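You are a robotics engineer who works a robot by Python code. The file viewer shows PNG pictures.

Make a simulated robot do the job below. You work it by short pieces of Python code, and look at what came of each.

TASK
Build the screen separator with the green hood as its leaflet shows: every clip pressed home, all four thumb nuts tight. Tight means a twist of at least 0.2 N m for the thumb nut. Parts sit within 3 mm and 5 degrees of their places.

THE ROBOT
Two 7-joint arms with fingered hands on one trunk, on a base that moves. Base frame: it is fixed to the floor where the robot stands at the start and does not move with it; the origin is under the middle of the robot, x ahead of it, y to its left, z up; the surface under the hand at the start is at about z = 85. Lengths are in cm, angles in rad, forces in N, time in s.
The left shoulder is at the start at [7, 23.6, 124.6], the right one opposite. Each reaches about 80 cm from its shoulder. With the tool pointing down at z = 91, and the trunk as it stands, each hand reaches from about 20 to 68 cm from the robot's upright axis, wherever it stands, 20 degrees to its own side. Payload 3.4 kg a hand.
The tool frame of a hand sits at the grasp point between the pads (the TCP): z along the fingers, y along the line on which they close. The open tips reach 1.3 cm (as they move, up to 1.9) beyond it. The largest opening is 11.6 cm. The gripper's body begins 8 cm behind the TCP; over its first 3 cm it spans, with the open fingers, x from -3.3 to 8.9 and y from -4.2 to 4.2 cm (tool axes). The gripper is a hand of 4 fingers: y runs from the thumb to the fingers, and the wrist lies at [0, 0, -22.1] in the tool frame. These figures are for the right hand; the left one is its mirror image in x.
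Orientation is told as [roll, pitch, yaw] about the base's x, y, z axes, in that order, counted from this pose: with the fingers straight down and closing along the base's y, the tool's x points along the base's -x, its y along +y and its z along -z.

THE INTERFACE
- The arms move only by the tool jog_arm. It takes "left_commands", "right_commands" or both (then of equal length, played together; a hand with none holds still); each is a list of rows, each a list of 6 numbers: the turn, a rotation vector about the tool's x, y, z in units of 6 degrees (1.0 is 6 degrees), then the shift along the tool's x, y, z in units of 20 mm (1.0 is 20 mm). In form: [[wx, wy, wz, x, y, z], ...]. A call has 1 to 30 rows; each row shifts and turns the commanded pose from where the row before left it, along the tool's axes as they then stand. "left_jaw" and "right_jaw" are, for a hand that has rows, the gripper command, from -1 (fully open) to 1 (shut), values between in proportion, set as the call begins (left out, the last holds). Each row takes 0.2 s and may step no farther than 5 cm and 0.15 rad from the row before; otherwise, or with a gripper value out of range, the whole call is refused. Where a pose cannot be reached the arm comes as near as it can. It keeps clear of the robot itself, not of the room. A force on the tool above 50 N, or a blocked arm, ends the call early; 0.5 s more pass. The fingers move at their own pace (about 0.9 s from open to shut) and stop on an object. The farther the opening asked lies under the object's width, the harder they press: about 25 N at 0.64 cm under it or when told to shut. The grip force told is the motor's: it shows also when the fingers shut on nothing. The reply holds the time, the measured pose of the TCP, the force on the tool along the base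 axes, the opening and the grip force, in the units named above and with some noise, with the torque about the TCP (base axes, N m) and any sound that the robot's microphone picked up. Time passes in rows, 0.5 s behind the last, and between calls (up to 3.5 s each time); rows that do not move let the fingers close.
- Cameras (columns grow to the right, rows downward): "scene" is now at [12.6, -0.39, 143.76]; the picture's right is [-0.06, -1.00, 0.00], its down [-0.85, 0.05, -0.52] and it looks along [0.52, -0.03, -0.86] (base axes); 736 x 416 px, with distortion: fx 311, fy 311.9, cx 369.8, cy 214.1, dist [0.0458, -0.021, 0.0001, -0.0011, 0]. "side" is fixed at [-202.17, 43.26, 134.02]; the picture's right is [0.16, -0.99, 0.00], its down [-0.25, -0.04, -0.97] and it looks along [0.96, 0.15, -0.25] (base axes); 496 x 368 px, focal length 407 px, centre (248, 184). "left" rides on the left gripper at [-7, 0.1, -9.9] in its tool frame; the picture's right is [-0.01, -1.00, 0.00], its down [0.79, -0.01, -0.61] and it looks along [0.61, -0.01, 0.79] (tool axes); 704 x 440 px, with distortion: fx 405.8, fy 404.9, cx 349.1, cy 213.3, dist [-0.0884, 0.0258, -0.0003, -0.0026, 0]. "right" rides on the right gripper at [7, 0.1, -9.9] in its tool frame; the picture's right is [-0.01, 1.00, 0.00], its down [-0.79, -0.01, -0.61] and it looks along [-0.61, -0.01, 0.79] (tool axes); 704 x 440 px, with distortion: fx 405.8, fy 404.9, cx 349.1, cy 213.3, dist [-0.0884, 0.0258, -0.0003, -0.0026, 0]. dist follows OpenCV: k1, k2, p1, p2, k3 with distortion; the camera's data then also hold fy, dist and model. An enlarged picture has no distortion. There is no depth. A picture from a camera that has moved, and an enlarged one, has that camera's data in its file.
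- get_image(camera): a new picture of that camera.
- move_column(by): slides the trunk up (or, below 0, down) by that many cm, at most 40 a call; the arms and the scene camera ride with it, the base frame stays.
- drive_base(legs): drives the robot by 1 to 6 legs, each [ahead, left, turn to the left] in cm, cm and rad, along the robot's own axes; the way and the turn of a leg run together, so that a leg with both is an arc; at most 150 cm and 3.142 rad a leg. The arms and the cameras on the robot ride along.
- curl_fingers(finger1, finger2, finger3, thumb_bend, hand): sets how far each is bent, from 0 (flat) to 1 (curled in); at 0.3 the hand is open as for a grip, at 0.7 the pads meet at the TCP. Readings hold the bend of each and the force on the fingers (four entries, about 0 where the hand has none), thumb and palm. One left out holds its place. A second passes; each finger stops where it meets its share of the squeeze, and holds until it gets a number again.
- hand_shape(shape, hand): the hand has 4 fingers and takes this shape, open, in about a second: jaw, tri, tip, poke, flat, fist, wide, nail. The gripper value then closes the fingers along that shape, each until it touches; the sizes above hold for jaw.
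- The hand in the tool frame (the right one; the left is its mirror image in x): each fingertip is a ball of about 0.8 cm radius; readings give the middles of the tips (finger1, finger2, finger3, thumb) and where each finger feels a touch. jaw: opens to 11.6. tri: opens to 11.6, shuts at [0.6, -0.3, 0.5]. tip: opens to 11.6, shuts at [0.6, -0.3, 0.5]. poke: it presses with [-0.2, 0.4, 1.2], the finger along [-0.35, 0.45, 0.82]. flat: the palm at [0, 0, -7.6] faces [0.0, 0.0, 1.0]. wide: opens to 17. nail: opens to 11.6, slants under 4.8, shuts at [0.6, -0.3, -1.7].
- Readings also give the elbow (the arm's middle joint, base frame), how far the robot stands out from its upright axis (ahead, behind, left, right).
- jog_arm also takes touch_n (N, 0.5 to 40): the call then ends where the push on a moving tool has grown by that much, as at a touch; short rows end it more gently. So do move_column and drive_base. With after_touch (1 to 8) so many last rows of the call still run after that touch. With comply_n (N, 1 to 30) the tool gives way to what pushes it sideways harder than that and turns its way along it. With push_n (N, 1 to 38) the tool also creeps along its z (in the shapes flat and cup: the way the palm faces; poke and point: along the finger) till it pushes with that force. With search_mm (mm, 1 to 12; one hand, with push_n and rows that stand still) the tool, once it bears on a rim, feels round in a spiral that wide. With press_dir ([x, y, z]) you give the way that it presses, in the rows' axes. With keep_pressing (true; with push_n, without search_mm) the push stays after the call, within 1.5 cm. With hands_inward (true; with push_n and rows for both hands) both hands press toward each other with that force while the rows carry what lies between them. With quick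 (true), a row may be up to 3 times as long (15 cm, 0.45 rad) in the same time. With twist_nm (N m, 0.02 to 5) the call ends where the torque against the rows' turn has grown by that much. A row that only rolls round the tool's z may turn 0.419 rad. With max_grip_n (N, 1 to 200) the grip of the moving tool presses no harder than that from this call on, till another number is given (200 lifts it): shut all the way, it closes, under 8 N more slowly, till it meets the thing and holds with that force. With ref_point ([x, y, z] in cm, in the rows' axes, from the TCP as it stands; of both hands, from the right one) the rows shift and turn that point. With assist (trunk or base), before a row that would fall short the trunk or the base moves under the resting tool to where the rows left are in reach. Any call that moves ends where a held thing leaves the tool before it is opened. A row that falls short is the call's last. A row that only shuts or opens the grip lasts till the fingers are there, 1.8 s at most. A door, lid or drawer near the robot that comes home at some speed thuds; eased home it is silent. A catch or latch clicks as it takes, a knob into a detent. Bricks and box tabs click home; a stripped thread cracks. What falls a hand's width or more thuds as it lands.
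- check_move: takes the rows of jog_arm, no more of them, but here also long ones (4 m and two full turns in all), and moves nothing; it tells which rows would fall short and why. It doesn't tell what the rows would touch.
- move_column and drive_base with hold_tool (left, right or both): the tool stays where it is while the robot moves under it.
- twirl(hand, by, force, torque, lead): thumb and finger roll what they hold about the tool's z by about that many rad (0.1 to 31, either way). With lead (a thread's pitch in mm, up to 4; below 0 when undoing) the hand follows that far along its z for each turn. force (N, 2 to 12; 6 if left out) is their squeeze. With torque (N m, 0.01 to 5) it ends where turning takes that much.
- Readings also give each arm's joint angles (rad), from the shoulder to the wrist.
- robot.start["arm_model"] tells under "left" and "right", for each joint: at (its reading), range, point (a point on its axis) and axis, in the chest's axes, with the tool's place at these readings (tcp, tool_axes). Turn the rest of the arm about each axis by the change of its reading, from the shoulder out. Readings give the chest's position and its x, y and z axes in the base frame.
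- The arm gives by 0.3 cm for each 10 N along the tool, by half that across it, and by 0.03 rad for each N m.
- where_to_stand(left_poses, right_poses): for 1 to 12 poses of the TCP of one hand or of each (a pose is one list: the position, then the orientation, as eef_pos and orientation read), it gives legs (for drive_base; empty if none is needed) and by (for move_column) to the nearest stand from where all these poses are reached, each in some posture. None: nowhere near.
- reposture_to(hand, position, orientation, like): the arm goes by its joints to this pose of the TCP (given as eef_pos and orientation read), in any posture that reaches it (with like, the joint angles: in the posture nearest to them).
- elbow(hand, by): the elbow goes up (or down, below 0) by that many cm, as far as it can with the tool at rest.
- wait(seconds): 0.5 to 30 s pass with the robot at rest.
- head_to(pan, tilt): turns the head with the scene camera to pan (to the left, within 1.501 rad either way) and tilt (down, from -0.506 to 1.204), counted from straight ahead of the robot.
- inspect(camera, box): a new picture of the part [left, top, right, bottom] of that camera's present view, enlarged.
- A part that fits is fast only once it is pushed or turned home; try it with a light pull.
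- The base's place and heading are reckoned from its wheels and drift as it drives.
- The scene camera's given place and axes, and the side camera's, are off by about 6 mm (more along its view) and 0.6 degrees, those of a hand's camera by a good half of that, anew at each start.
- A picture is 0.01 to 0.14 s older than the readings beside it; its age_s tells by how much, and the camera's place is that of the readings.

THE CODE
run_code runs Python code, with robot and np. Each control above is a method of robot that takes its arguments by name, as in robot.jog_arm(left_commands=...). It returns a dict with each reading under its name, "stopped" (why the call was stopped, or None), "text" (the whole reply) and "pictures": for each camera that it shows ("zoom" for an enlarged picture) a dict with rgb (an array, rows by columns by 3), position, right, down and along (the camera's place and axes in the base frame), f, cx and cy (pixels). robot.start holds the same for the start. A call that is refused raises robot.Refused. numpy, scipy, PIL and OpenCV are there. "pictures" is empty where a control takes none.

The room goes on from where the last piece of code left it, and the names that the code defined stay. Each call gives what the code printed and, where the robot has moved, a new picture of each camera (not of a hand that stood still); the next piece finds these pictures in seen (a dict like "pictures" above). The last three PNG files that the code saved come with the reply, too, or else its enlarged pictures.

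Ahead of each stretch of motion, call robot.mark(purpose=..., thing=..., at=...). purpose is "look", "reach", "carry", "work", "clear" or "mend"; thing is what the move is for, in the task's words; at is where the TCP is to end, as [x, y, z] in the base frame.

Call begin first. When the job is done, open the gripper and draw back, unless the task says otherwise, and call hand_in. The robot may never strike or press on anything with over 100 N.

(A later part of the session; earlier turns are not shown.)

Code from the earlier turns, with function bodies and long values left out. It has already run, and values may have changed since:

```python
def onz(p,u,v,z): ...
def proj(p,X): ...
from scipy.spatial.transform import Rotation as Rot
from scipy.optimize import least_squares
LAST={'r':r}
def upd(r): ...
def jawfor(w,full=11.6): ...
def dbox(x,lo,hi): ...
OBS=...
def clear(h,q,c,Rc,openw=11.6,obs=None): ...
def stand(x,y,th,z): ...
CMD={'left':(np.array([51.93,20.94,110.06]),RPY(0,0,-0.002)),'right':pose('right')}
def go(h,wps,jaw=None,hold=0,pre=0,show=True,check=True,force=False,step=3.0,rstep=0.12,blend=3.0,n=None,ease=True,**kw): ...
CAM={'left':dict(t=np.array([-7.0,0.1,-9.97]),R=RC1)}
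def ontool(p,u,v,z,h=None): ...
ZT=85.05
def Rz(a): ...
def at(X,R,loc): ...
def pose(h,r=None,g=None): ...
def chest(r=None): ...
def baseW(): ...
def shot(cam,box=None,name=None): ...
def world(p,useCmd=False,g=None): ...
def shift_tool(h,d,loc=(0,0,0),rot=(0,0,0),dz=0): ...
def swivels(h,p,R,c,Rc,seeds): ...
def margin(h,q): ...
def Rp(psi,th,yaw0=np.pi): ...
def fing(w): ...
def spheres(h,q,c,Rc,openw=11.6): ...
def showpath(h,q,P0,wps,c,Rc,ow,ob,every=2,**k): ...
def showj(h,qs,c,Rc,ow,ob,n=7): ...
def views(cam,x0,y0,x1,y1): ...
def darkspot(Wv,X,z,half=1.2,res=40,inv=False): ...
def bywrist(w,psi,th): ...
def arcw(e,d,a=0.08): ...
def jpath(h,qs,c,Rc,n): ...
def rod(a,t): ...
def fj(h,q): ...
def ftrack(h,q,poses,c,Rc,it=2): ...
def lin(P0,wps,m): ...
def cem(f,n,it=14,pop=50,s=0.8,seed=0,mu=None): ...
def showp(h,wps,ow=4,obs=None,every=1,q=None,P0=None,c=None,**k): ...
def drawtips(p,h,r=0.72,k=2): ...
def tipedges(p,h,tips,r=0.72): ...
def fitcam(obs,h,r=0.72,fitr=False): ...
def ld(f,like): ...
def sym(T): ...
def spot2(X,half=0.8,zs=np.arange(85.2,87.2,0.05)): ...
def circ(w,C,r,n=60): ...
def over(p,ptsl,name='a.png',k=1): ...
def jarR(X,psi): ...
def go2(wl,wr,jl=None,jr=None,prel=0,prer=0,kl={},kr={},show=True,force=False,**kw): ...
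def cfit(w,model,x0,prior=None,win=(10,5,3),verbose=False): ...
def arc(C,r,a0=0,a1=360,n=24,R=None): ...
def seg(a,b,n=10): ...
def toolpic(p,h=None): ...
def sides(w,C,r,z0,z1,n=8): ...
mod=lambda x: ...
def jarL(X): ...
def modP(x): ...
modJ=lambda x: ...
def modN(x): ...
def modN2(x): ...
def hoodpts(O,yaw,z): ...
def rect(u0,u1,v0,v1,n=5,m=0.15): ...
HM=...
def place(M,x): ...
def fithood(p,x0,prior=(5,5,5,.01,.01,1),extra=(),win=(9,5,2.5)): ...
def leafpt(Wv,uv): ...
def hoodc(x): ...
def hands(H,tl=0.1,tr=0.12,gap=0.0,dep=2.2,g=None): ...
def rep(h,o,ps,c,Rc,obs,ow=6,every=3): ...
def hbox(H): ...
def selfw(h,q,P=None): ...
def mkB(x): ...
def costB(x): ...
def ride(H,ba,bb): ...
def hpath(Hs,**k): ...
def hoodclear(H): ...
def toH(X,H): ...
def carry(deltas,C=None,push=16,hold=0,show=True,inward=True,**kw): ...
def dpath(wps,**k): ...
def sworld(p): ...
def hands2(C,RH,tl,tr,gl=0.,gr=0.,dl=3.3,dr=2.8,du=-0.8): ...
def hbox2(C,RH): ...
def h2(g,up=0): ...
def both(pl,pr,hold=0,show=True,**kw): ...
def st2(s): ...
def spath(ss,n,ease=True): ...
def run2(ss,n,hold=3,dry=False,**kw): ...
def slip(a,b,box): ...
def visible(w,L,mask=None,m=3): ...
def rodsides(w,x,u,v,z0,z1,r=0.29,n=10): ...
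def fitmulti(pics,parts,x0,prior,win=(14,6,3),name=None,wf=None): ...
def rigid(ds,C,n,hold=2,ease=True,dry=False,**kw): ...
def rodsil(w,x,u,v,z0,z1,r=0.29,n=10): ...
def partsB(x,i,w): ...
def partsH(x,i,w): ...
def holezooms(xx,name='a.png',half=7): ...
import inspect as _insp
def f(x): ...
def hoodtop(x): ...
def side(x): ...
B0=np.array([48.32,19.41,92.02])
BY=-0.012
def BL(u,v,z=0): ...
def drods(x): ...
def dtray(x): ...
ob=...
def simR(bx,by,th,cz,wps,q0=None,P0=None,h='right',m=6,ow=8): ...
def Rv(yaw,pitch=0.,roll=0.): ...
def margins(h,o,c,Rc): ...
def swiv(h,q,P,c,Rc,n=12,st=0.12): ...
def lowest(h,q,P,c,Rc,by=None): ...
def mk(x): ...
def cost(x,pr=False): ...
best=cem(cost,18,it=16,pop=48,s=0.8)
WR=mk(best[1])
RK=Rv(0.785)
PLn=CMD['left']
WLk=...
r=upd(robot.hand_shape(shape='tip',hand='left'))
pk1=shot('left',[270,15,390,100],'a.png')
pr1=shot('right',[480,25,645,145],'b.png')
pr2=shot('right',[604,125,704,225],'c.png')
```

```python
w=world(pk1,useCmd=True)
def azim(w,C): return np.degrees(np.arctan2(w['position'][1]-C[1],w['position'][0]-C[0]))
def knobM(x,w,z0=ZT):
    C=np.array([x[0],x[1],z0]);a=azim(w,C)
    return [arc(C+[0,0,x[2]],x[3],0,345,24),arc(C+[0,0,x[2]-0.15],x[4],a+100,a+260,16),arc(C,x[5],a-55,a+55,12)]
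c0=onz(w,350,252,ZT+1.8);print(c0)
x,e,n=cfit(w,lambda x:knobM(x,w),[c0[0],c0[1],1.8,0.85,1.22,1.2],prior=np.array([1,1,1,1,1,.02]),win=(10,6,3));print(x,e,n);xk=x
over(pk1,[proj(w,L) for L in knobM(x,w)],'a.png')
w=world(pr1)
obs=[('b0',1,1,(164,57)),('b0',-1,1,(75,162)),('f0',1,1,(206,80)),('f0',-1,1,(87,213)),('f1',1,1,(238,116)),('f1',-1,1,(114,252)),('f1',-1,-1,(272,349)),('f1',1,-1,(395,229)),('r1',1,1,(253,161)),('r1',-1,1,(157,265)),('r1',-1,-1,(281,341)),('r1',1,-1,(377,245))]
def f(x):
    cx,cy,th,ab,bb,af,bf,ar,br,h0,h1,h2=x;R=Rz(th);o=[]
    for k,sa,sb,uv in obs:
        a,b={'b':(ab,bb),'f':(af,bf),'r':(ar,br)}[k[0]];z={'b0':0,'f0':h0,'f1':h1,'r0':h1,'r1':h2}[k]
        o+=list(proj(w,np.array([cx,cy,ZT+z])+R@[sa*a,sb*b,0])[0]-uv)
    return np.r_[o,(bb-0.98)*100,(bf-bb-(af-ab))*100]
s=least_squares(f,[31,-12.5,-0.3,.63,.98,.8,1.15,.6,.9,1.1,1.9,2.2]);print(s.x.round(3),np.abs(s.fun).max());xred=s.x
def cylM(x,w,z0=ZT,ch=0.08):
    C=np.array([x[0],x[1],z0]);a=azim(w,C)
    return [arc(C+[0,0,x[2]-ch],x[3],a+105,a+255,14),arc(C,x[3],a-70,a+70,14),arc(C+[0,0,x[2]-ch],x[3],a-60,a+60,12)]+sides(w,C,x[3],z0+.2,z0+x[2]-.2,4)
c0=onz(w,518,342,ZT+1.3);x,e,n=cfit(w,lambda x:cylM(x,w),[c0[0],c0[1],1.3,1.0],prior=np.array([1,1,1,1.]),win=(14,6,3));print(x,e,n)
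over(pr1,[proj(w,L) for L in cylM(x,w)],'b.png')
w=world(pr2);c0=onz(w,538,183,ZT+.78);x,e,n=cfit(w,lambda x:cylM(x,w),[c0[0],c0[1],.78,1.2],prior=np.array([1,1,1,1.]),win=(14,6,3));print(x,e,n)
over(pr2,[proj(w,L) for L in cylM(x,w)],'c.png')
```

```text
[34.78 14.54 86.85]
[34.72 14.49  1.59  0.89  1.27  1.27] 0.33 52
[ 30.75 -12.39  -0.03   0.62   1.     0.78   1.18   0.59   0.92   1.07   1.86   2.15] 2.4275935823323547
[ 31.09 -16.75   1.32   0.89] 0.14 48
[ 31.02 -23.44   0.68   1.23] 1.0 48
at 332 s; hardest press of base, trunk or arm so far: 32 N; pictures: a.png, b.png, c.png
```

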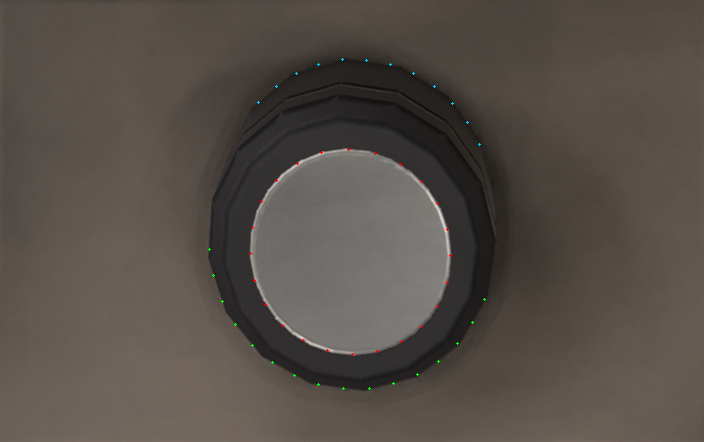

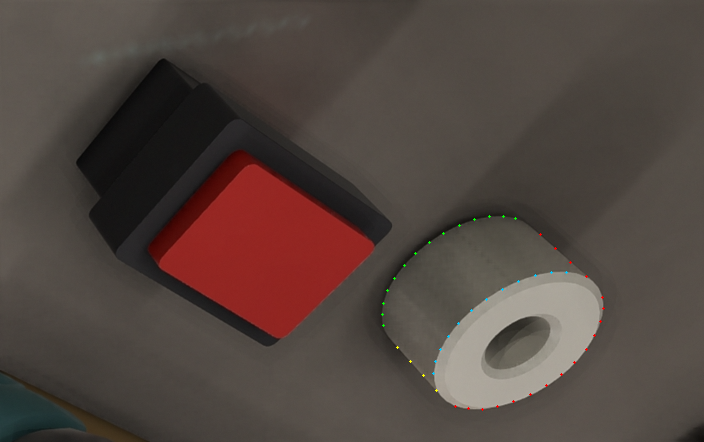

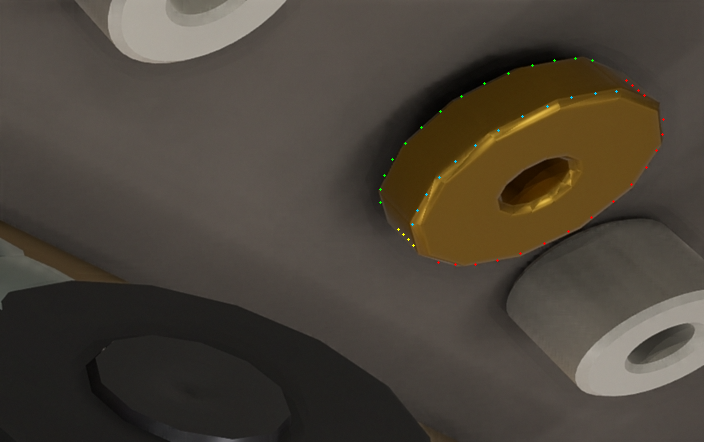

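```python
KN=np.array([34.72,14.49,ZT]);PIN=np.array([-1.9,0,.5])
T=at(KN+[0,0,3.2],RK,PIN)
robot.mark(purpose='reach',thing='knob',at=[float(v) for v in at(KN+[0,0,1.0],RK,PIN)[0]])
r=go('left',[T],jaw=jawfor(4.0),n=6,hold=0);print(r['left_bend'],r['left_fingertips'])
pk2=shot('left',[250,40,450,165],'a.png')
```

```text
t 334.4 stopped: None | base [6.96, 8.39, 0.036] chest z 138.26
  left pos [33.35, 13.67, 88.75] ori [0.003, -0.001, 0.787] F [0.5, -0.5, -0.2] M [-0.01, 0.0, 0.03] open 3.83 grip 0.1
    q [0.635, 0.476, -1.585, 1.881, -2.505, 1.433, 0.663] elbow [27.97, 42.96, 117.31] ff [0.1, 0.0, 0.0, 0.0, 0.0, 0.0]
  >> left joints allow a turn about the tool's z of: [4.363, -2.618]
  >> hardest press of base, trunk or arm so far: 32 N
  >> stops so far: 4
    cmd [33.38 13.15 88.75] meas-cmd [-0.25  0.13  0.  ] [ 0.16  0.08 -0.01]
[0.56, 0.56, 0.56, 0.57] [[-1.84, 2.8, 0.5], [1.91, 2.79, 0.46], [1.94, -2.76, 0.54], [-1.8, -2.84, 0.53]]
at 334 s; hardest press of base, trunk or arm so far: 32 N; pictures: scene, left, side, a.png
```

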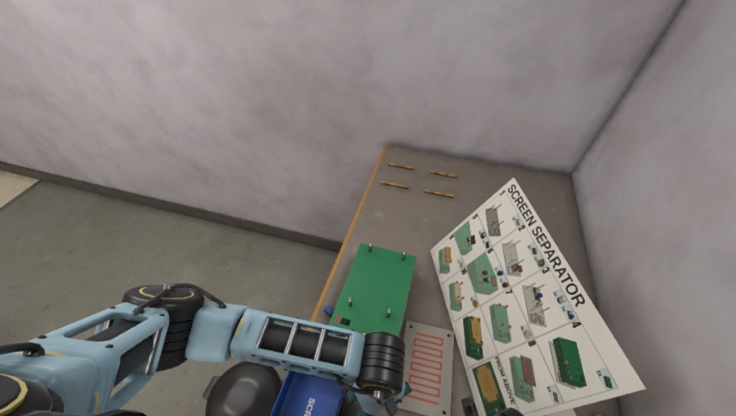

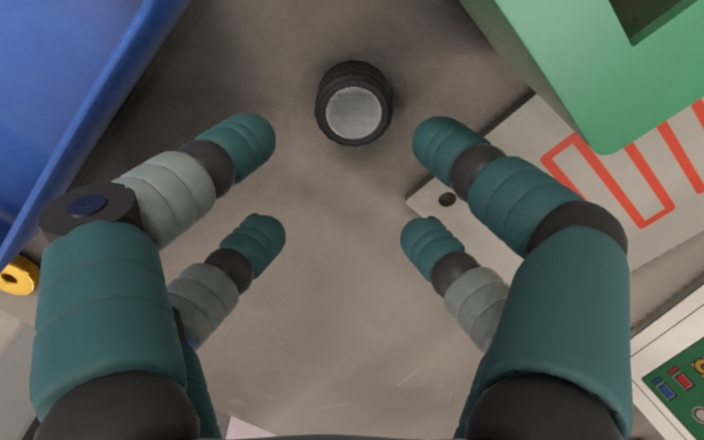

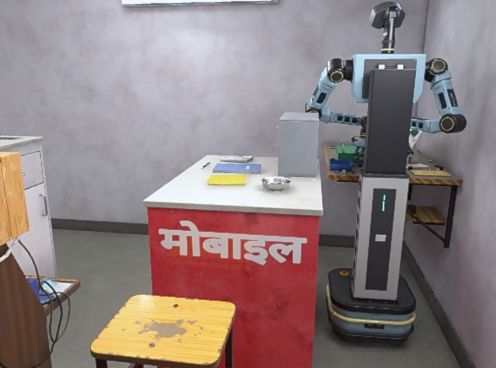

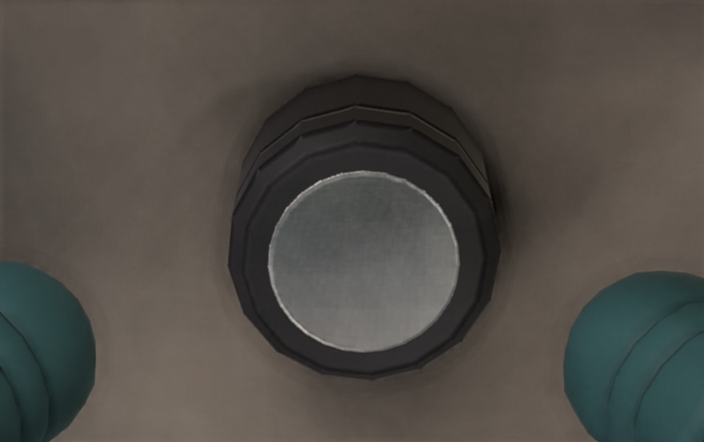

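```python
w=world(pk2,useCmd=True)
c0=onz(w,364,261,ZT+1.6);print(c0)
x,e,n=cfit(w,lambda x:knobM(x,w),[c0[0],c0[1],1.6,0.89,1.27,1.27],prior=np.array([1,1,1,1,1,.02]),win=(10,6,3));print(x,e,n);xk2=x
over(pk2,[proj(w,L) for L in knobM(x,w)],'a.png')
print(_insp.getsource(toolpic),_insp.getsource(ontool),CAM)
pf=shot('left');wt=toolpic(pf)
def ballM(wt,C,r,a0,a1,n=14):
    d=np.array(C,float)-wt['position'];D=np.linalg.norm(d);d/=D;e1=wt['right']-d*(d@wt['right']);e1/=np.linalg.norm(e1);e2=np.cross(d,e1)
    t=np.radians(np.linspace(a0,a1,n));return np.array(C)-d*r*r/D+r*np.sqrt(1-(r/D)**2)*(np.cos(t)[:,None]*e1+np.sin(t)[:,None]*e2)
for sy,a0,a1 in((1,-130,50),(-1,130,310)):
    x,e,n=cfit(wt,lambda x:[ballM(wt,[x[0],x[1],.5],x[2],a0,a1)],[-1.9,2.8*sy,.8],prior=np.array([1,1,1.]),win=(6,3,2));print(x,e)
```

```text
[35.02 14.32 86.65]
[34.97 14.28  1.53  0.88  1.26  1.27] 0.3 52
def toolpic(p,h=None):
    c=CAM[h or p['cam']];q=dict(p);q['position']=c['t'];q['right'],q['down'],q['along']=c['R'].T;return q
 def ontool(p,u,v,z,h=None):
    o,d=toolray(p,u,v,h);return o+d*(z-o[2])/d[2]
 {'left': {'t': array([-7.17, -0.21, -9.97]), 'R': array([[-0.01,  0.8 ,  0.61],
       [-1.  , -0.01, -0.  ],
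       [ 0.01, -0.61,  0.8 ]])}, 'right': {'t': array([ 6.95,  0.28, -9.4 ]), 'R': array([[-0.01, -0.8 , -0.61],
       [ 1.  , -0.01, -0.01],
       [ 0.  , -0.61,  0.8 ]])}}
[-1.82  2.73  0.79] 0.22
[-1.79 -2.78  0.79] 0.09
at 334 s; hardest press of base, trunk or arm so far: 32 N; pictures: a.png
```

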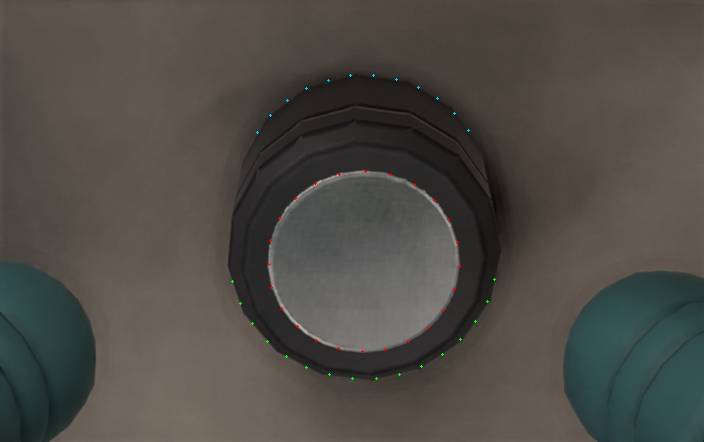

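```python
KN=np.array([34.97,14.3,ZT]);PIN=np.array([-1.83,0,.5])
r=go('left',[at(KN+[0,0,1.05],RK,PIN)],n=4,hold=0,show=False)
r=go('left',[],jaw=1,hold=3,max_grip_n=25);print(r['left_bend'],r['left_fingertips'])
pk3=shot('left',[250,80,450,205],'a.png')
```

```text
t 337.5 stopped: None | base [6.96, 8.39, 0.036] chest z 138.25
  left pos [33.82, 13.35, 86.61] ori [0.002, 0.003, 0.785] F [1.2, -0.3, -0.2] M [-0.01, -0.03, 0.01] open 1.85 grip 25.2
    q [0.62, 0.45, -1.595, 1.798, -2.519, 1.375, 0.641] elbow [27.94, 42.05, 117.16] ff [12.9, 0.0, 0.1, 0.0, 12.9, 0.1]
  >> left_mean force: [0.55, 0.09, 3.34]
  >> left_touch: [[-1.74, 1.4, 0.38], -, -, [-1.86, -1.17, 0.44]]
  >> right_mean force: [0.03, 0.03, -0.09]
  >> left joints allow a turn about the tool's z of: [4.189, -2.618]
  >> hardest press of base, trunk or arm so far: 32 N
  >> stops so far: 4
    cmd [33.68 13.01 86.6 ] meas-cmd [-0.08 -0.05  0.01] [-0.04  0.2  -0.12]
[0.63, 0.76, 0.66, 0.63] [[-1.85, 2.0, 0.42], [1.88, -0.38, -0.07], [1.95, -1.53, 0.1], [-1.91, -1.71, 0.38]]
at 338 s; hardest press of base, trunk or arm so far: 32 N; pictures: scene, left, side, a.png
```

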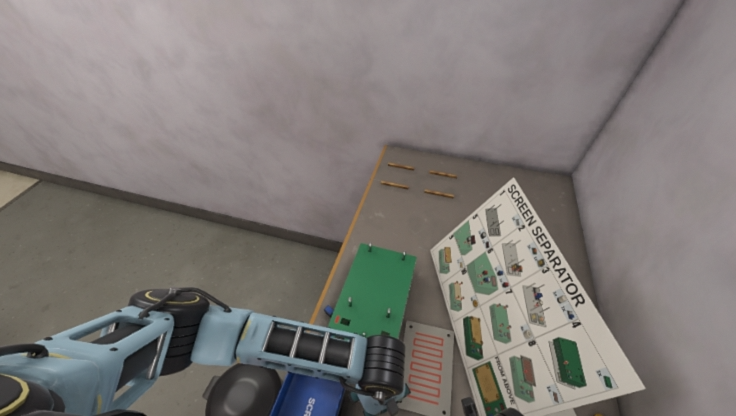

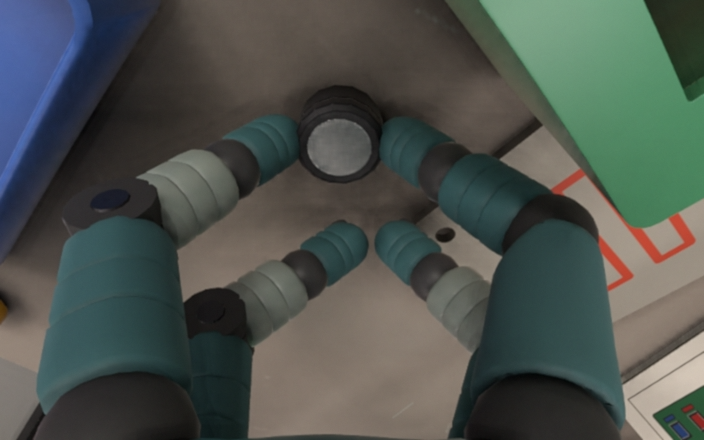

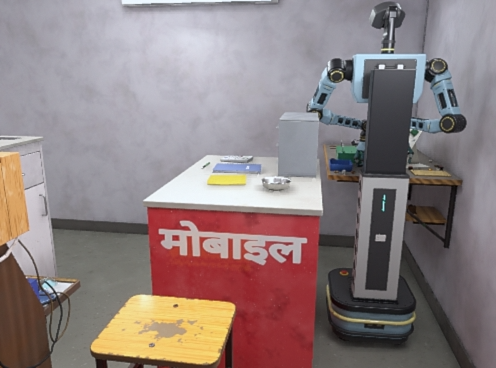

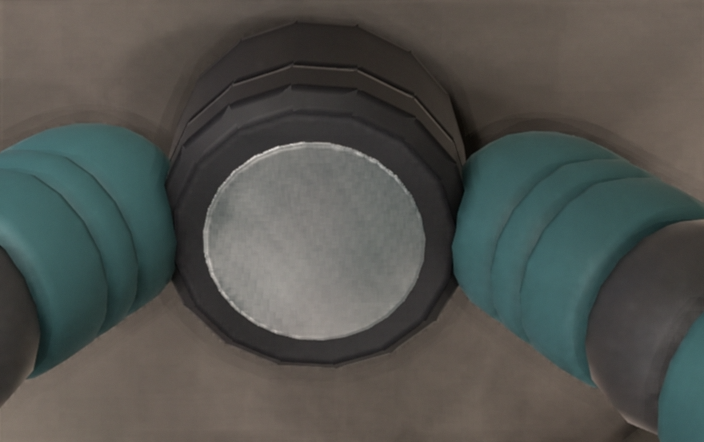

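```python
SH=BL(-5.4,-0.56);print(SH)
robot.mark(purpose='carry',thing='knob',at=[float(v) for v in at(SH+[0,0,1.2],RK,PIN)[0]])
W=[at(KN+[0.2,0.2,9.3],RK,PIN),at(SH+[0,0,5.6],RK,PIN)]
r=go('left',W,blend=2.5,hold=2)
pk4=shot('left',[250,40,450,205],'a.png')
```

```text
[42.91 18.91 92.02]
t 339.7 stopped: None | base [6.96, 8.39, 0.036] chest z 138.26
  left pos [41.87, 18.12, 98.08] ori [0.002, 0.001, 0.785] F [-0.2, 0.9, -0.1] M [0.0, -0.03, 0.0] open 1.86 grip 24.4
    q [0.822, 0.613, -1.381, 1.977, -2.225, 1.566, 0.487] elbow [30.62, 46.55, 122.34] ff [23.9, 0.0, 0.0, 0.0, 23.9, 0.1]
  >> left_mean force: [-0.19, 0.2, 0.18]
  >> left_touch: [[-1.84, 1.43, 0.38], -, -, [-1.95, -1.08, 0.37]]
  >> right_mean force: [-0.16, -0.28, -0.19]
  >> left joints allow a turn about the tool's z of: [3.665, -2.967]
  >> hardest press of base, trunk or arm so far: 32 N
  >> stops so far: 4
    cmd [41.62 17.62 98.12] meas-cmd [ 0.03  0.09 -0.04] [ 0.04  0.12 -0.12]
at 340 s; hardest press of base, trunk or arm so far: 32 N; pictures: scene, left, side, a.png
```

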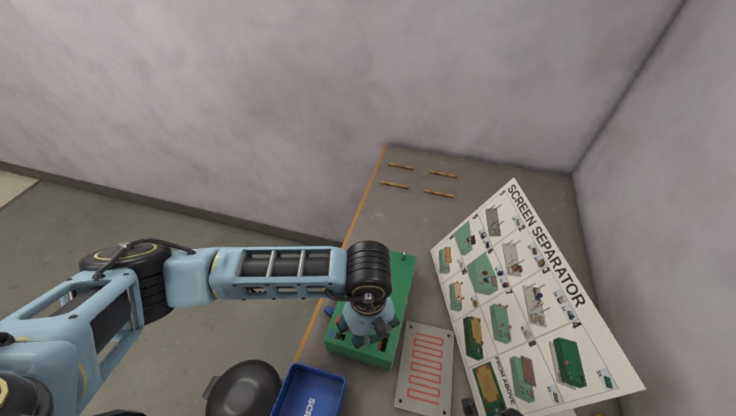

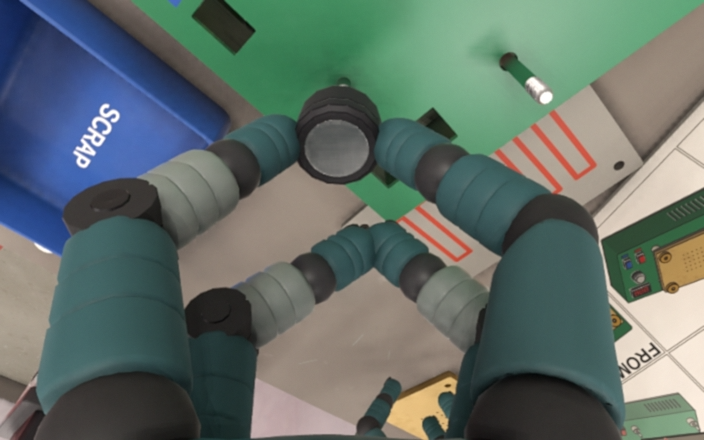

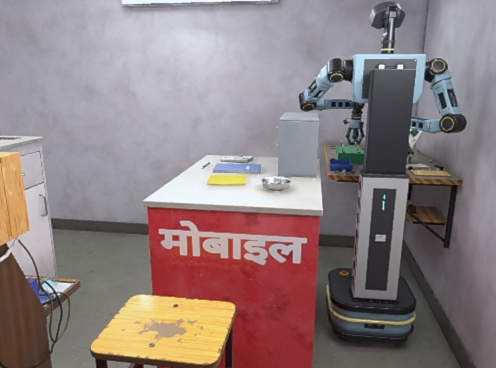

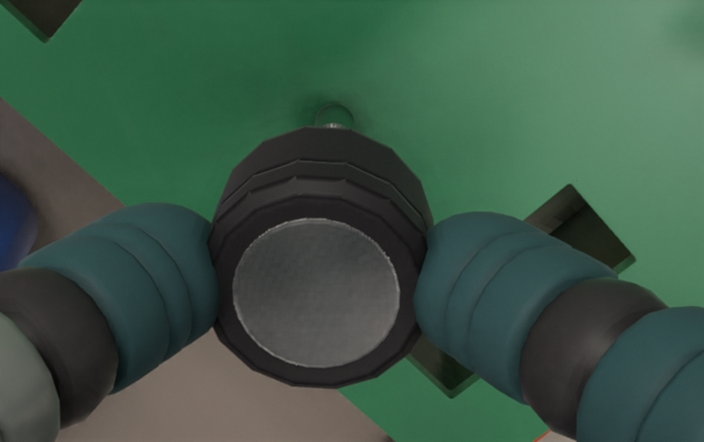

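```python
w=world(pk4,useCmd=True);pf=shot('left');wf=world(pf,useCmd=True)
def knob6(x,w):
    C=x[:3];R=Rot.from_rotvec([x[3],x[4],0]).as_matrix();a=azim(w,C)
    return [arc(C+R@[0,0,1.53],0.88,0,345,24,R),arc(C+R@[0,0,1.38],1.26,a+115,a+245,16,R),arc(C,1.27,a-55,a+55,12,R)]
# in-hand pose at pick (on the table), then now
w3=world(pk3,useCmd=True)
for ww,pp,z in((w3,pk3,ZT),(w,pk4,96.57)):
    c0=pp['cmd']['left'][0]+pp['cmd']['left'][1]@[-1.83,0.15,0];c0[2]=z
    x,e,n=cfit(ww,lambda x:knob6(x,ww),np.r_[c0,0,0],prior=np.array([1,1,.01,1,1]),win=(12,6,3));P_,R_=pp['cmd']['left'];print(x,e,R_.T@(x[:3]-P_))
kx=x;over(pk4,[proj(w,L) for L in knob6(x,w)],'a.png')
ph1=shot('left',[160,0,300,70]);ph2=shot('left',[470,35,580,115]);ph3=shot('left',[315,65,370,100],'c.png')
def vis(L,w,m=3):
    uv=proj(w,L);H,W_=w['rgb'].shape[:2];return (uv[:,0].min()>m) and (uv[:,0].max()<W_-m) and (uv[:,1].min()>m) and (uv[:,1].max()<H-m)
def hoodparts(x,i,w):
    X=np.r_[x[:3],0,0,x[3]]
    if i==0: return place([HM[k] for k in(9,11,12)],X)
    if i==1: a=azim(w,BL(0,-4.4));return place([arc([0,-4.4,0],0.36,a-80,a+80,10)],X)
    a=azim(w,SH);return place([arc([-5.4,-0.56,0],0.3,a-75,a+75,10)],X)
x,e,n=fitmulti([ph1,ph2,ph3],hoodparts,np.r_[B0,BY],[1,1,.01,.02],name='b.png',win=(20,8,3));print(x,e,n,place([np.array([[-5.4,-.56,0]])],np.r_[x[:3],0,0,x[3]]))
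ws=world(ph3,useCmd=True);a=azim(ws,SH);x,e,n=cfit(ws,lambda x:[arc([x[0],x[1],92.02],x[2],a-85,a+85,14)],[SH[0],SH[1],.3],prior=np.array([1,1,.05]),win=(25,8,3));print(x,e)
```

```text
[34.9  14.33 85.02 -0.01  0.  ] 0.67 [-1.8   0.07  1.58]
[42.81 18.96 96.57 -0.03 -0.02] 0.52 [-1.79  0.11  1.55]
[48.13 19.16 92.05 -0.02] 1.18 26 [array([[42.72, 18.73, 92.05]])]
[42.88 18.92  0.3 ] 0.0
at 340 s; hardest press of base, trunk or arm so far: 32 N; pictures: a.png, c.png, b.png
```

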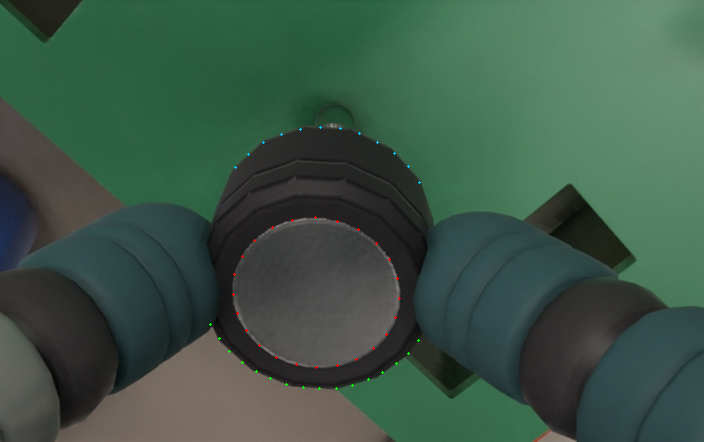

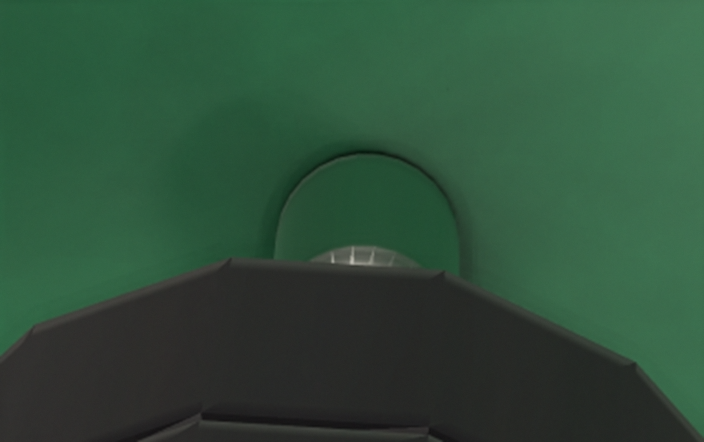

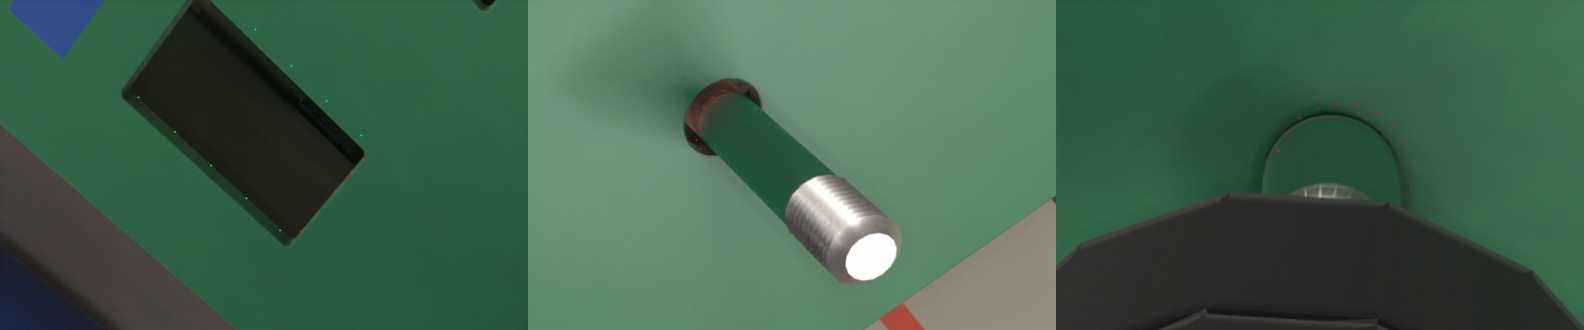

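```python
def sc(p,u,v): H,W_=p['rgb'].shape[:2];return u*W_/528,v*H/330
w1,w2,w3_=[world(p,useCmd=True) for p in(ph1,ph2,ph3)]
pts=[onz(w1,*sc(ph1,120,94),92.02),onz(w1,*sc(ph1,290,247),92.02),onz(w1,*sc(ph1,367,155),92.02),onz(w2,*sc(ph2,195,116.5),92.02)]
for p in pts: print(p,Rz(-BY)@(p-B0))
print('foot edge pts',[onz(w3_,u,v,92.02) for u,v in((366,152),(276,240),(459,240),(300,180),(432,178))])
E=np.array([onz(w3_,u,v,92.02)[:2] for u,v in((366,152),(277,235),(458,235),(300,181),(432,178))])
s=least_squares(lambda x:np.linalg.norm(E-x[:2],axis=1)-x[2],[42.9,18.9,.3]);print(s.x,s.fun)
print('rod top',[onz(w2,*sc(ph2,870.5-528,256.5),z) for z in(95.4,95.6,95.8)])
```

```text
[40.46 24.57 92.02] [-7.92  5.07  0.  ]
[40.46 22.5  92.02] [-7.9  3.   0. ]
[41.77 22.49 92.02] [-6.59  3.    0.  ]
[48.   14.87 92.02] [-0.26 -4.54  0.  ]
foot edge pts [array([42.85, 18.94, 92.02]), array([42.44, 18.94, 92.02]), array([42.87, 18.52, 92.02]), array([42.64, 19.02, 92.02]), array([42.95, 18.73, 92.02])]
[42.65 18.72  0.3 ] [-0.  0. -0.  0.  0.]
rod top [array([48.04, 14.6 , 95.4 ]), array([48.02, 14.73, 95.6 ]), array([48.  , 14.85, 95.8 ])]
at 340 s; hardest press of base, trunk or arm so far: 32 N; pictures: none, as the robot has not moved
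```

```python
print([(z,np.linalg.norm(onz(w3_,362,246,z)[:2]-s.x[:2])) for z in(92.6,92.8,93.0,93.2,93.4)])
SH=np.array([42.65,18.72,92.02]);KL=np.array([-1.79,0.11,1.55])
r=go('left',[at(SH+[0,0,1.7],RK,KL)],n=5,show=False)
robot.mark(purpose='work',thing='knob',at=[float(v) for v in at(SH,RK,KL)[0]])
r=go('left',[at(SH+[0,0,-0.1],RK,KL)],n=9,ease=False,touch_n=3)
p_,R_=pose('left');print('knob bottom',p_+R_@KL)
pk5=shot('left',[250,40,450,205],'a.png')
```

```text
[(92.6, np.float64(0.19373258198455534)), (92.8, np.float64(0.26420012663968107)), (93.0, np.float64(0.33476397915967865)), (93.2, np.float64(0.40537384942986915)), (93.4, np.float64(0.47600925946112554))]
t 342.8 stopped: stopped in row 5 (left hand): the force on the tool changed by as much as was asked; the commanded pose now lies on the row's line, as far along as the tool got | base [6.96, 8.39, 0.036] chest z 138.25
  left pos [41.74, 17.79, 94.67] ori [0.003, -0.002, 0.787] F [-0.3, 0.1, 0.1] M [0.0, 0.02, 0.0] open 1.86 grip 24.9
    q [0.78, 0.588, -1.424, 1.899, -2.285, 1.494, 0.471] elbow [30.17, 45.95, 121.36] ff [24.3, 0.0, 0.0, 0.0, 24.2, 0.0]
  >> left_touch: [[-1.72, 1.41, 0.39], -, -, [-1.9, -1.1, 0.32]]
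  >> left joints allow a turn about the tool's z of: [3.665, -2.967]
  >> hardest press of base, trunk or arm so far: 32 N
  >> stops so far: 4
  >> stopped in row 5 (left hand): the force on the tool changed by as much as was asked; the commanded pose now lies on the row's line, as far along as the tool got
knob bottom [42.71 18.73 93.12]
at 343 s; hardest press of base, trunk or arm so far: 32 N; pictures: scene, left, side, a.png
```

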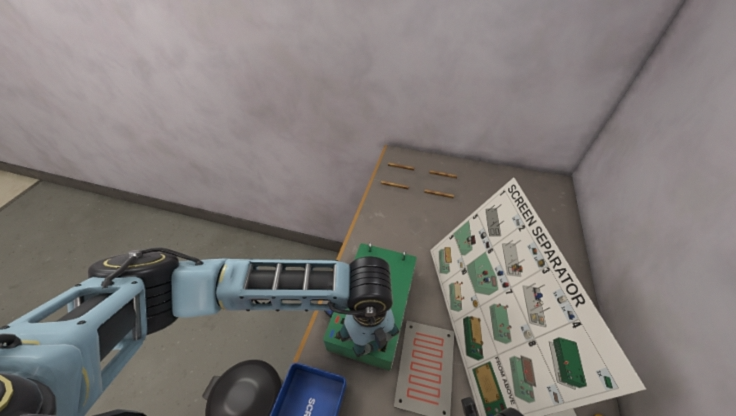

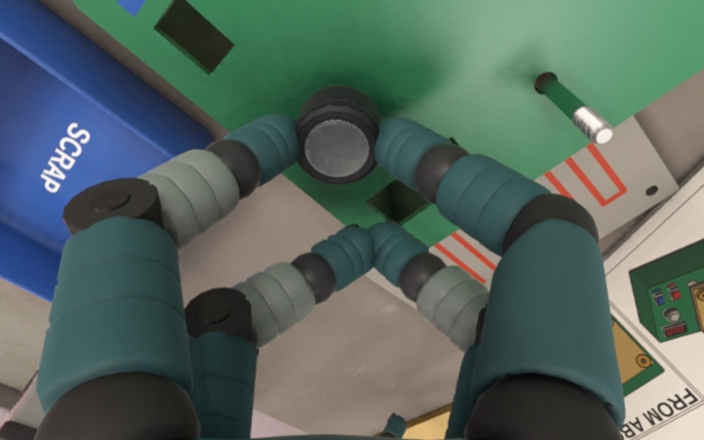

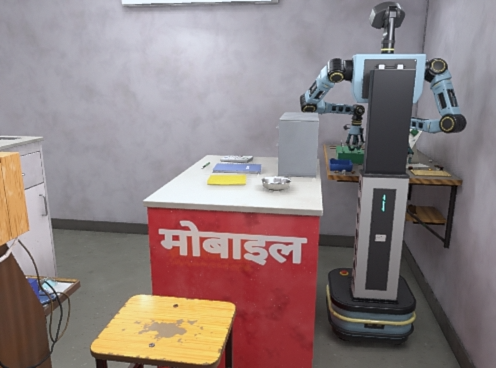

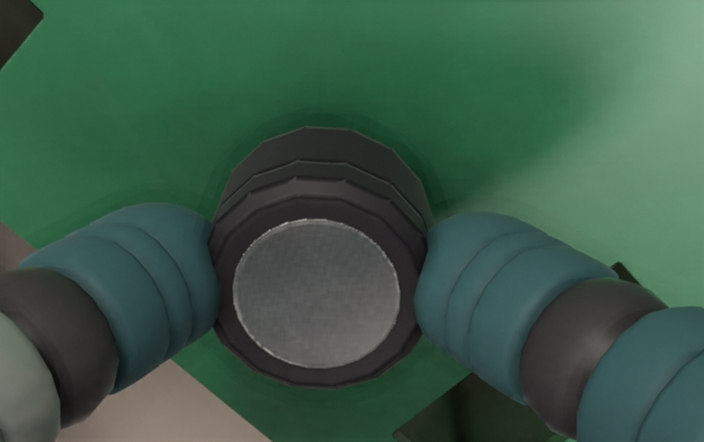

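```python
ph1=shot('left',[135,0,265,82],'a.png');ph2=shot('left',[515,60,625,150],'b.png')
print(CMD['left'][0]+CMD['left'][1]@KL)
```

```text
[42.58 18.74 93.22]
at 343 s; hardest press of base, trunk or arm so far: 32 N; pictures: a.png, b.png
```

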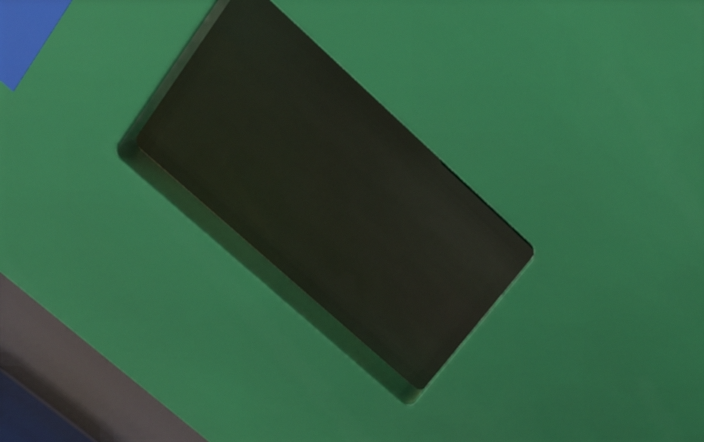

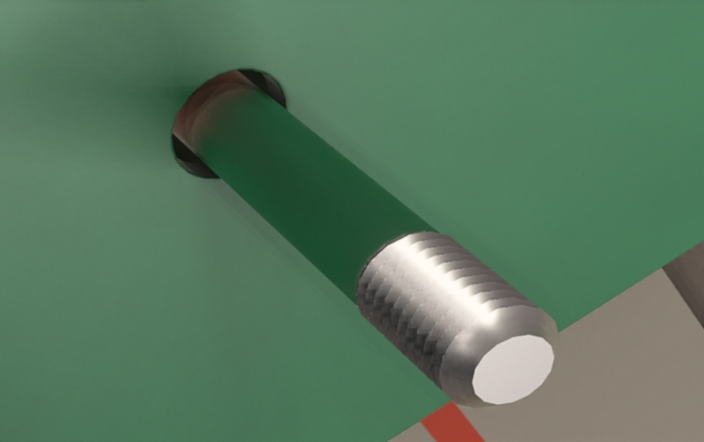

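```python
w1,w2=[world(p,useCmd=True) for p in(ph1,ph2)]
for z in(92.02,92.12,92.22):
    pts2=[onz(w1,115,152,z),onz(w1,410,407,z),onz(w1,536,251,z),onz(w2,229,123,z)]
    print(z,np.round(np.array(pts2)-np.array(pts),2)[:,:2].tolist())
```

```text
92.02 [[0.03, 0.0], [-0.0, 0.0], [0.03, 0.01], [0.03, -0.06]]
92.12 [[0.08, -0.02], [0.05, 0.0], [0.07, 0.01], [0.02, 0.0]]
92.22 [[0.12, -0.03], [0.1, 0.0], [0.11, 0.0], [0.01, 0.06]]
at 343 s; hardest press of base, trunk or arm so far: 32 N; pictures: none, as the robot has not moved
```

```python
SH=np.array([42.69,18.72,92.02])
r=go('left',[at(SH+[0,0,1.2],RK,KL),at(SH+[0,0,-0.3],RK,KL)],n=9,ease=False,blend=0.01,touch_n=12)
p_,R_=pose('left');print('knob bottom',p_+R_@KL)
pk5=shot('left',[250,40,450,205],'a.png')
```

```text
t 345.0 stopped: None | base [6.96, 8.39, 0.036] chest z 138.12
  left pos [41.73, 17.8, 93.5] ori [0.001, -0.009, 0.784] F [0.4, 1.9, 11.6] M [0.14, -0.13, 0.02] open 1.76 grip 24.8
    q [0.77, 0.576, -1.435, 1.866, -2.304, 1.47, 0.464] elbow [30.05, 45.43, 120.86] ff [26.7, 0.0, 0.0, 0.0, 25.3, 0.0]
  >> left_touch: [[-1.77, 1.38, 0.33], -, -, [-1.91, -1.23, 0.39]]
  >> left joints allow a turn about the tool's z of: [3.84, -2.967]
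  >> heard: snap
  >> hardest press of base, trunk or arm so far: 32 N
  >> stops so far: 4
    cmd [41.5  17.38 93.27] meas-cmd [0.01 0.01 0.23] [ 0.4  -0.32 -0.18]
knob bottom [42.71 18.74 91.97]
at 345 s; hardest press of base, trunk or arm so far: 32 N; pictures: scene, left, side, a.png
```

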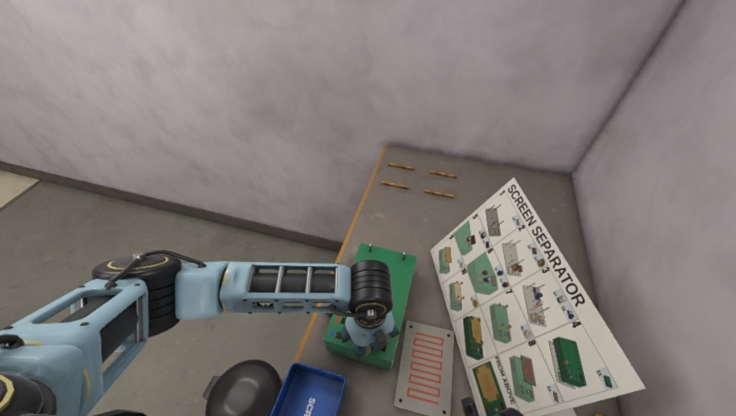

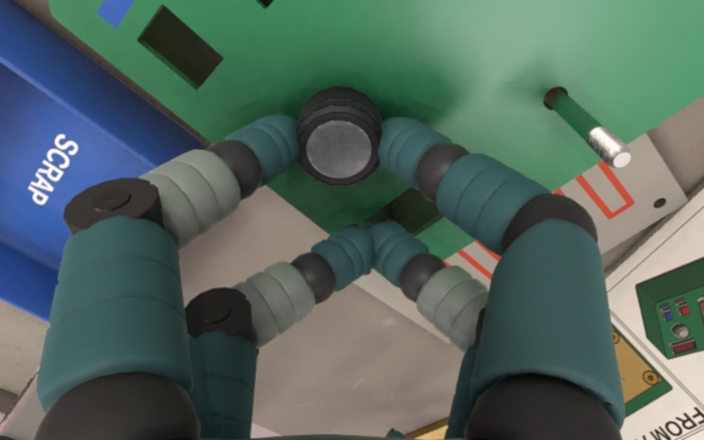

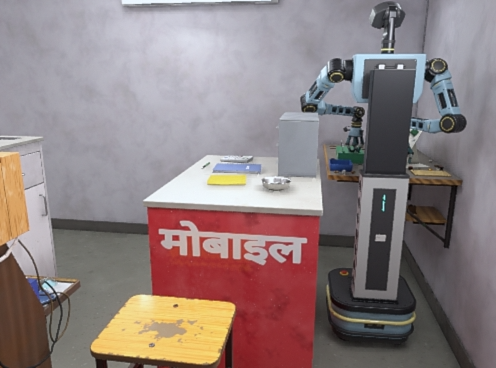

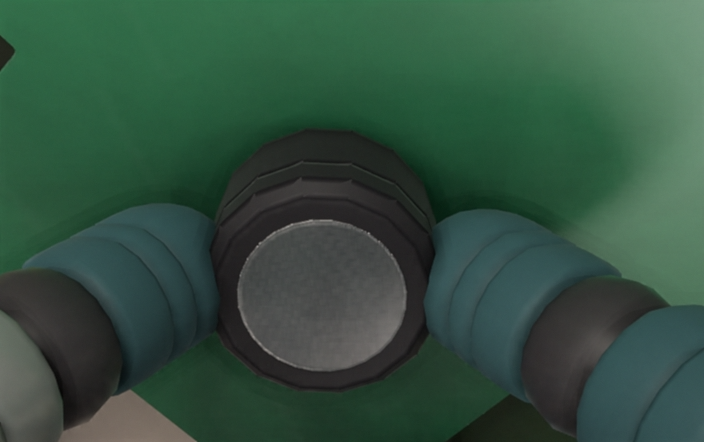

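```python
robot.mark(purpose='clear',thing='knob',at=[39,17.4,98])
p0=CMD['left'][0]
r=go('left',[(p0+[0,0,0.3],RK)],jaw=jawfor(4.2),n=2,show=False)
r=go('left',[(p0+[-0.3,0,3.2],RK),(np.array([39,17.4,98.]),Rv(0.68))],blend=1.5)
import types
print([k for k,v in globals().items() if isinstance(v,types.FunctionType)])
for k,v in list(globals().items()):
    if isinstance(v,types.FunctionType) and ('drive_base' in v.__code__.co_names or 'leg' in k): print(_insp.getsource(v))
```

```text
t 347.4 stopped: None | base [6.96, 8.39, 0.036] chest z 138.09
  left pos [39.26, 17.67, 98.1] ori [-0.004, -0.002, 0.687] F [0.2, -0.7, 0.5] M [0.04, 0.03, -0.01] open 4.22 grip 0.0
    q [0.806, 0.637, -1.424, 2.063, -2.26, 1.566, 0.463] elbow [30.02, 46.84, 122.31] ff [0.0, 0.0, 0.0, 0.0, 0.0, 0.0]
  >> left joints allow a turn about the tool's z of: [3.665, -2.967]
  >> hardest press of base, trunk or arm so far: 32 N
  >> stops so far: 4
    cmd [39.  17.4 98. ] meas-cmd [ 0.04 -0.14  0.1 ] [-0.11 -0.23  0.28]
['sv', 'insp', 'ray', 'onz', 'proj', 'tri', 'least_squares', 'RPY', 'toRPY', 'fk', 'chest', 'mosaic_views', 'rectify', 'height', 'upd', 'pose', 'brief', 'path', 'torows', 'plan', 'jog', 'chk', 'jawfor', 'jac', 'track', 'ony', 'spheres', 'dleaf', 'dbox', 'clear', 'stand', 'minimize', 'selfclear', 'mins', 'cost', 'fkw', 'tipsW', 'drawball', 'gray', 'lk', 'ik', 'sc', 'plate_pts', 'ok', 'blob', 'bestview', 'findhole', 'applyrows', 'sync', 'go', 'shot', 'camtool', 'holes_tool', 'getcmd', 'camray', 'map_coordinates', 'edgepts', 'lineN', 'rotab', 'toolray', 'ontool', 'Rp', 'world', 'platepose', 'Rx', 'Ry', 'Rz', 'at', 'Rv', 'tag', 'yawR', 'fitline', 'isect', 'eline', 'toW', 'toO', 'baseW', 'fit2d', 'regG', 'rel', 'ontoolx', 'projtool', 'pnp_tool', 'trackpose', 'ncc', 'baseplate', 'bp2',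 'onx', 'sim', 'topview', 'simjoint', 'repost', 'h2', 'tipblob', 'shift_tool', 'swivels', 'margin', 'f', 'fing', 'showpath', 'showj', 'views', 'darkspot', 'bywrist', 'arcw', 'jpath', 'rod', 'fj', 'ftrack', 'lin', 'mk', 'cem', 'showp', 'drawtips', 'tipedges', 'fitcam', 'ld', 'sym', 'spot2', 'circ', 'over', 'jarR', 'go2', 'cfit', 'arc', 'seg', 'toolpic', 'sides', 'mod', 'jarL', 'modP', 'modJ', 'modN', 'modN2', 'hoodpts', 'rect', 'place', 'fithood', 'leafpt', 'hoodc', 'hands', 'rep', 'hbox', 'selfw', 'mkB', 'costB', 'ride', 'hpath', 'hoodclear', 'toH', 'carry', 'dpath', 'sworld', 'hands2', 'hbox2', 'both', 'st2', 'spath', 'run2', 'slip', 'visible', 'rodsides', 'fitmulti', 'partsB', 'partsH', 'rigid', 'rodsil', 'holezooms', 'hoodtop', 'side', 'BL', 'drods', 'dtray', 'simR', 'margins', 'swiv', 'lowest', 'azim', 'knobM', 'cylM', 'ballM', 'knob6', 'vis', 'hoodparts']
at 347 s; hardest press of base, trunk or arm so far: 32 N; pictures: scene, left, side
```

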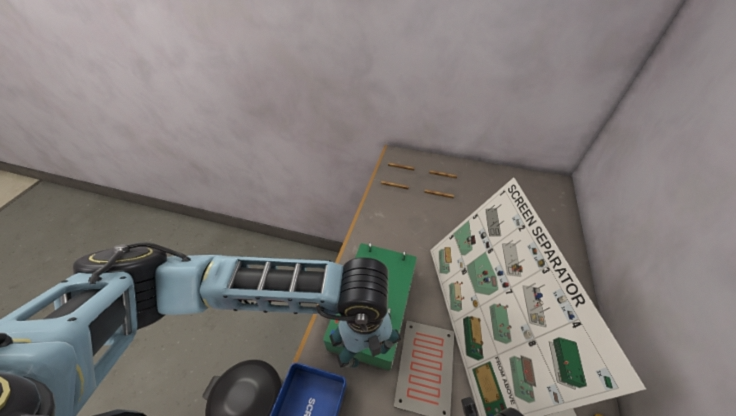

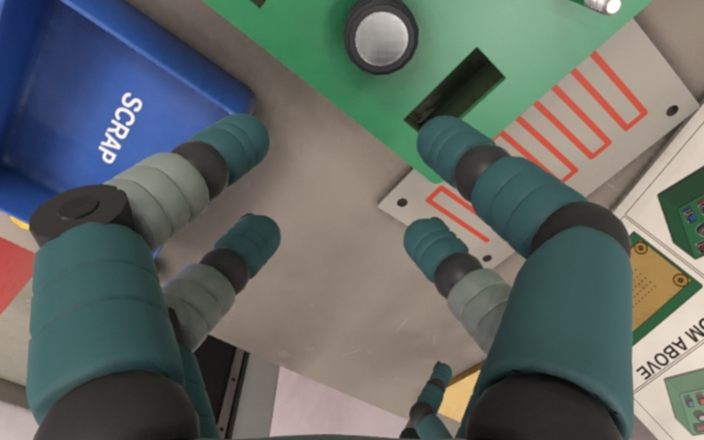

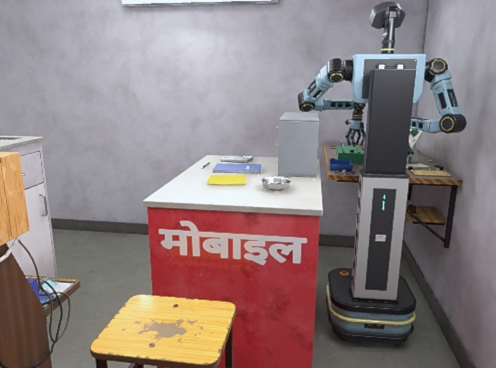

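```python
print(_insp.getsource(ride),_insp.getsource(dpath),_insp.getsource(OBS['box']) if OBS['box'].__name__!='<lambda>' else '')
def legto(b0,b1):
    """constant body-velocity leg from b0 to b1"""
    dth=b1[2]-b0[2];d=(Rz(-b0[2])@np.array([b1[0]-b0[0],b1[1]-b0[1],0]))[:2]
    if abs(dth)<1e-6: return [float(d[0]),float(d[1]),0.]
    V=np.array([[np.sin(dth),-(1-np.cos(dth))],[1-np.cos(dth),np.sin(dth)]])/dth;v=np.linalg.solve(V,d);return [float(v[0]),float(v[1]),float(dth)]
def legpose(b0,leg,t):
    dth=leg[2]*t;v=np.array(leg[:2])*t
    V=np.eye(2) if abs(dth)<1e-9 else np.array([[np.sin(dth),-(1-np.cos(dth))],[1-np.cos(dth),np.sin(dth)]])/dth
    d=Rz(b0[2])[:2,:2]@V@v;return np.array([b0[0]+d[0],b0[1]+d[1],b0[2]+dth])
def simdrive(b1,cz=None,n=7,ows=(4.2,3.6)):
    b0=baseW();leg=legto(b0,b1);cz=cz or chest()[0][2];print('leg',np.round(leg,2))
    for t in np.linspace(0,1,n):
        b=legpose(b0,leg,t);c,Rc=stand(*b,cz);s=''
        for h,ow in zip(('left','right'),ows):
            q=np.array(LAST['r'][h+'_joint angles']);cl=clear(h,q,c,Rc,ow,ob);s+=f" | {h} {np.round(c+Rc@fj(h,q)[0],1)} "+' '.join(f"{k}:{v[0]}{v[1][:3]}" for k,v in cl.items() if v[0]<7)
        print(b,s)
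    return leg
ob['bench']=lambda x:dbox(x,[12.1,-33.45,81],[120,33,85.7])
leg=simdrive((-2,4,-0.65))
```

```text
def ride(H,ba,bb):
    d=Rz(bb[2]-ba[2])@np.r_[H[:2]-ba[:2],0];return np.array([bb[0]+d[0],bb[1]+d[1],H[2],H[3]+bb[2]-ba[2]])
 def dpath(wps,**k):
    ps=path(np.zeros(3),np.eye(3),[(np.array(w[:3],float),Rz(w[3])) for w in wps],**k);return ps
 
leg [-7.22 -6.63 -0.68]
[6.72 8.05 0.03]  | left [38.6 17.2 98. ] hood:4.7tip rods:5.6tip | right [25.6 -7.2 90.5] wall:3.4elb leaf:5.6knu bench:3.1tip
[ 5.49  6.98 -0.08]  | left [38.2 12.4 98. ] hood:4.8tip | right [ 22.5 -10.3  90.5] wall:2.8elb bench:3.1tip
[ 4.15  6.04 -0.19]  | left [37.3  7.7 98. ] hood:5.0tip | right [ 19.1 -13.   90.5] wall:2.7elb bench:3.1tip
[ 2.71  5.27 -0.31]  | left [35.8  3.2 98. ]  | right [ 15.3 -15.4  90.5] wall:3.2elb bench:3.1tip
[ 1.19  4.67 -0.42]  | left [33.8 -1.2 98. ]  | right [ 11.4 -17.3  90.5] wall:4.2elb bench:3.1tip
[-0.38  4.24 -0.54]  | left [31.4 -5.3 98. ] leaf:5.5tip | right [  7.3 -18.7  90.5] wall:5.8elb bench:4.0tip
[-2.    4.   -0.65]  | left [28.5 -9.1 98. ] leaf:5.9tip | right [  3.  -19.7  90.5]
at 347 s; hardest press of base, trunk or arm so far: 32 N; pictures: none, as the robot has not moved
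```

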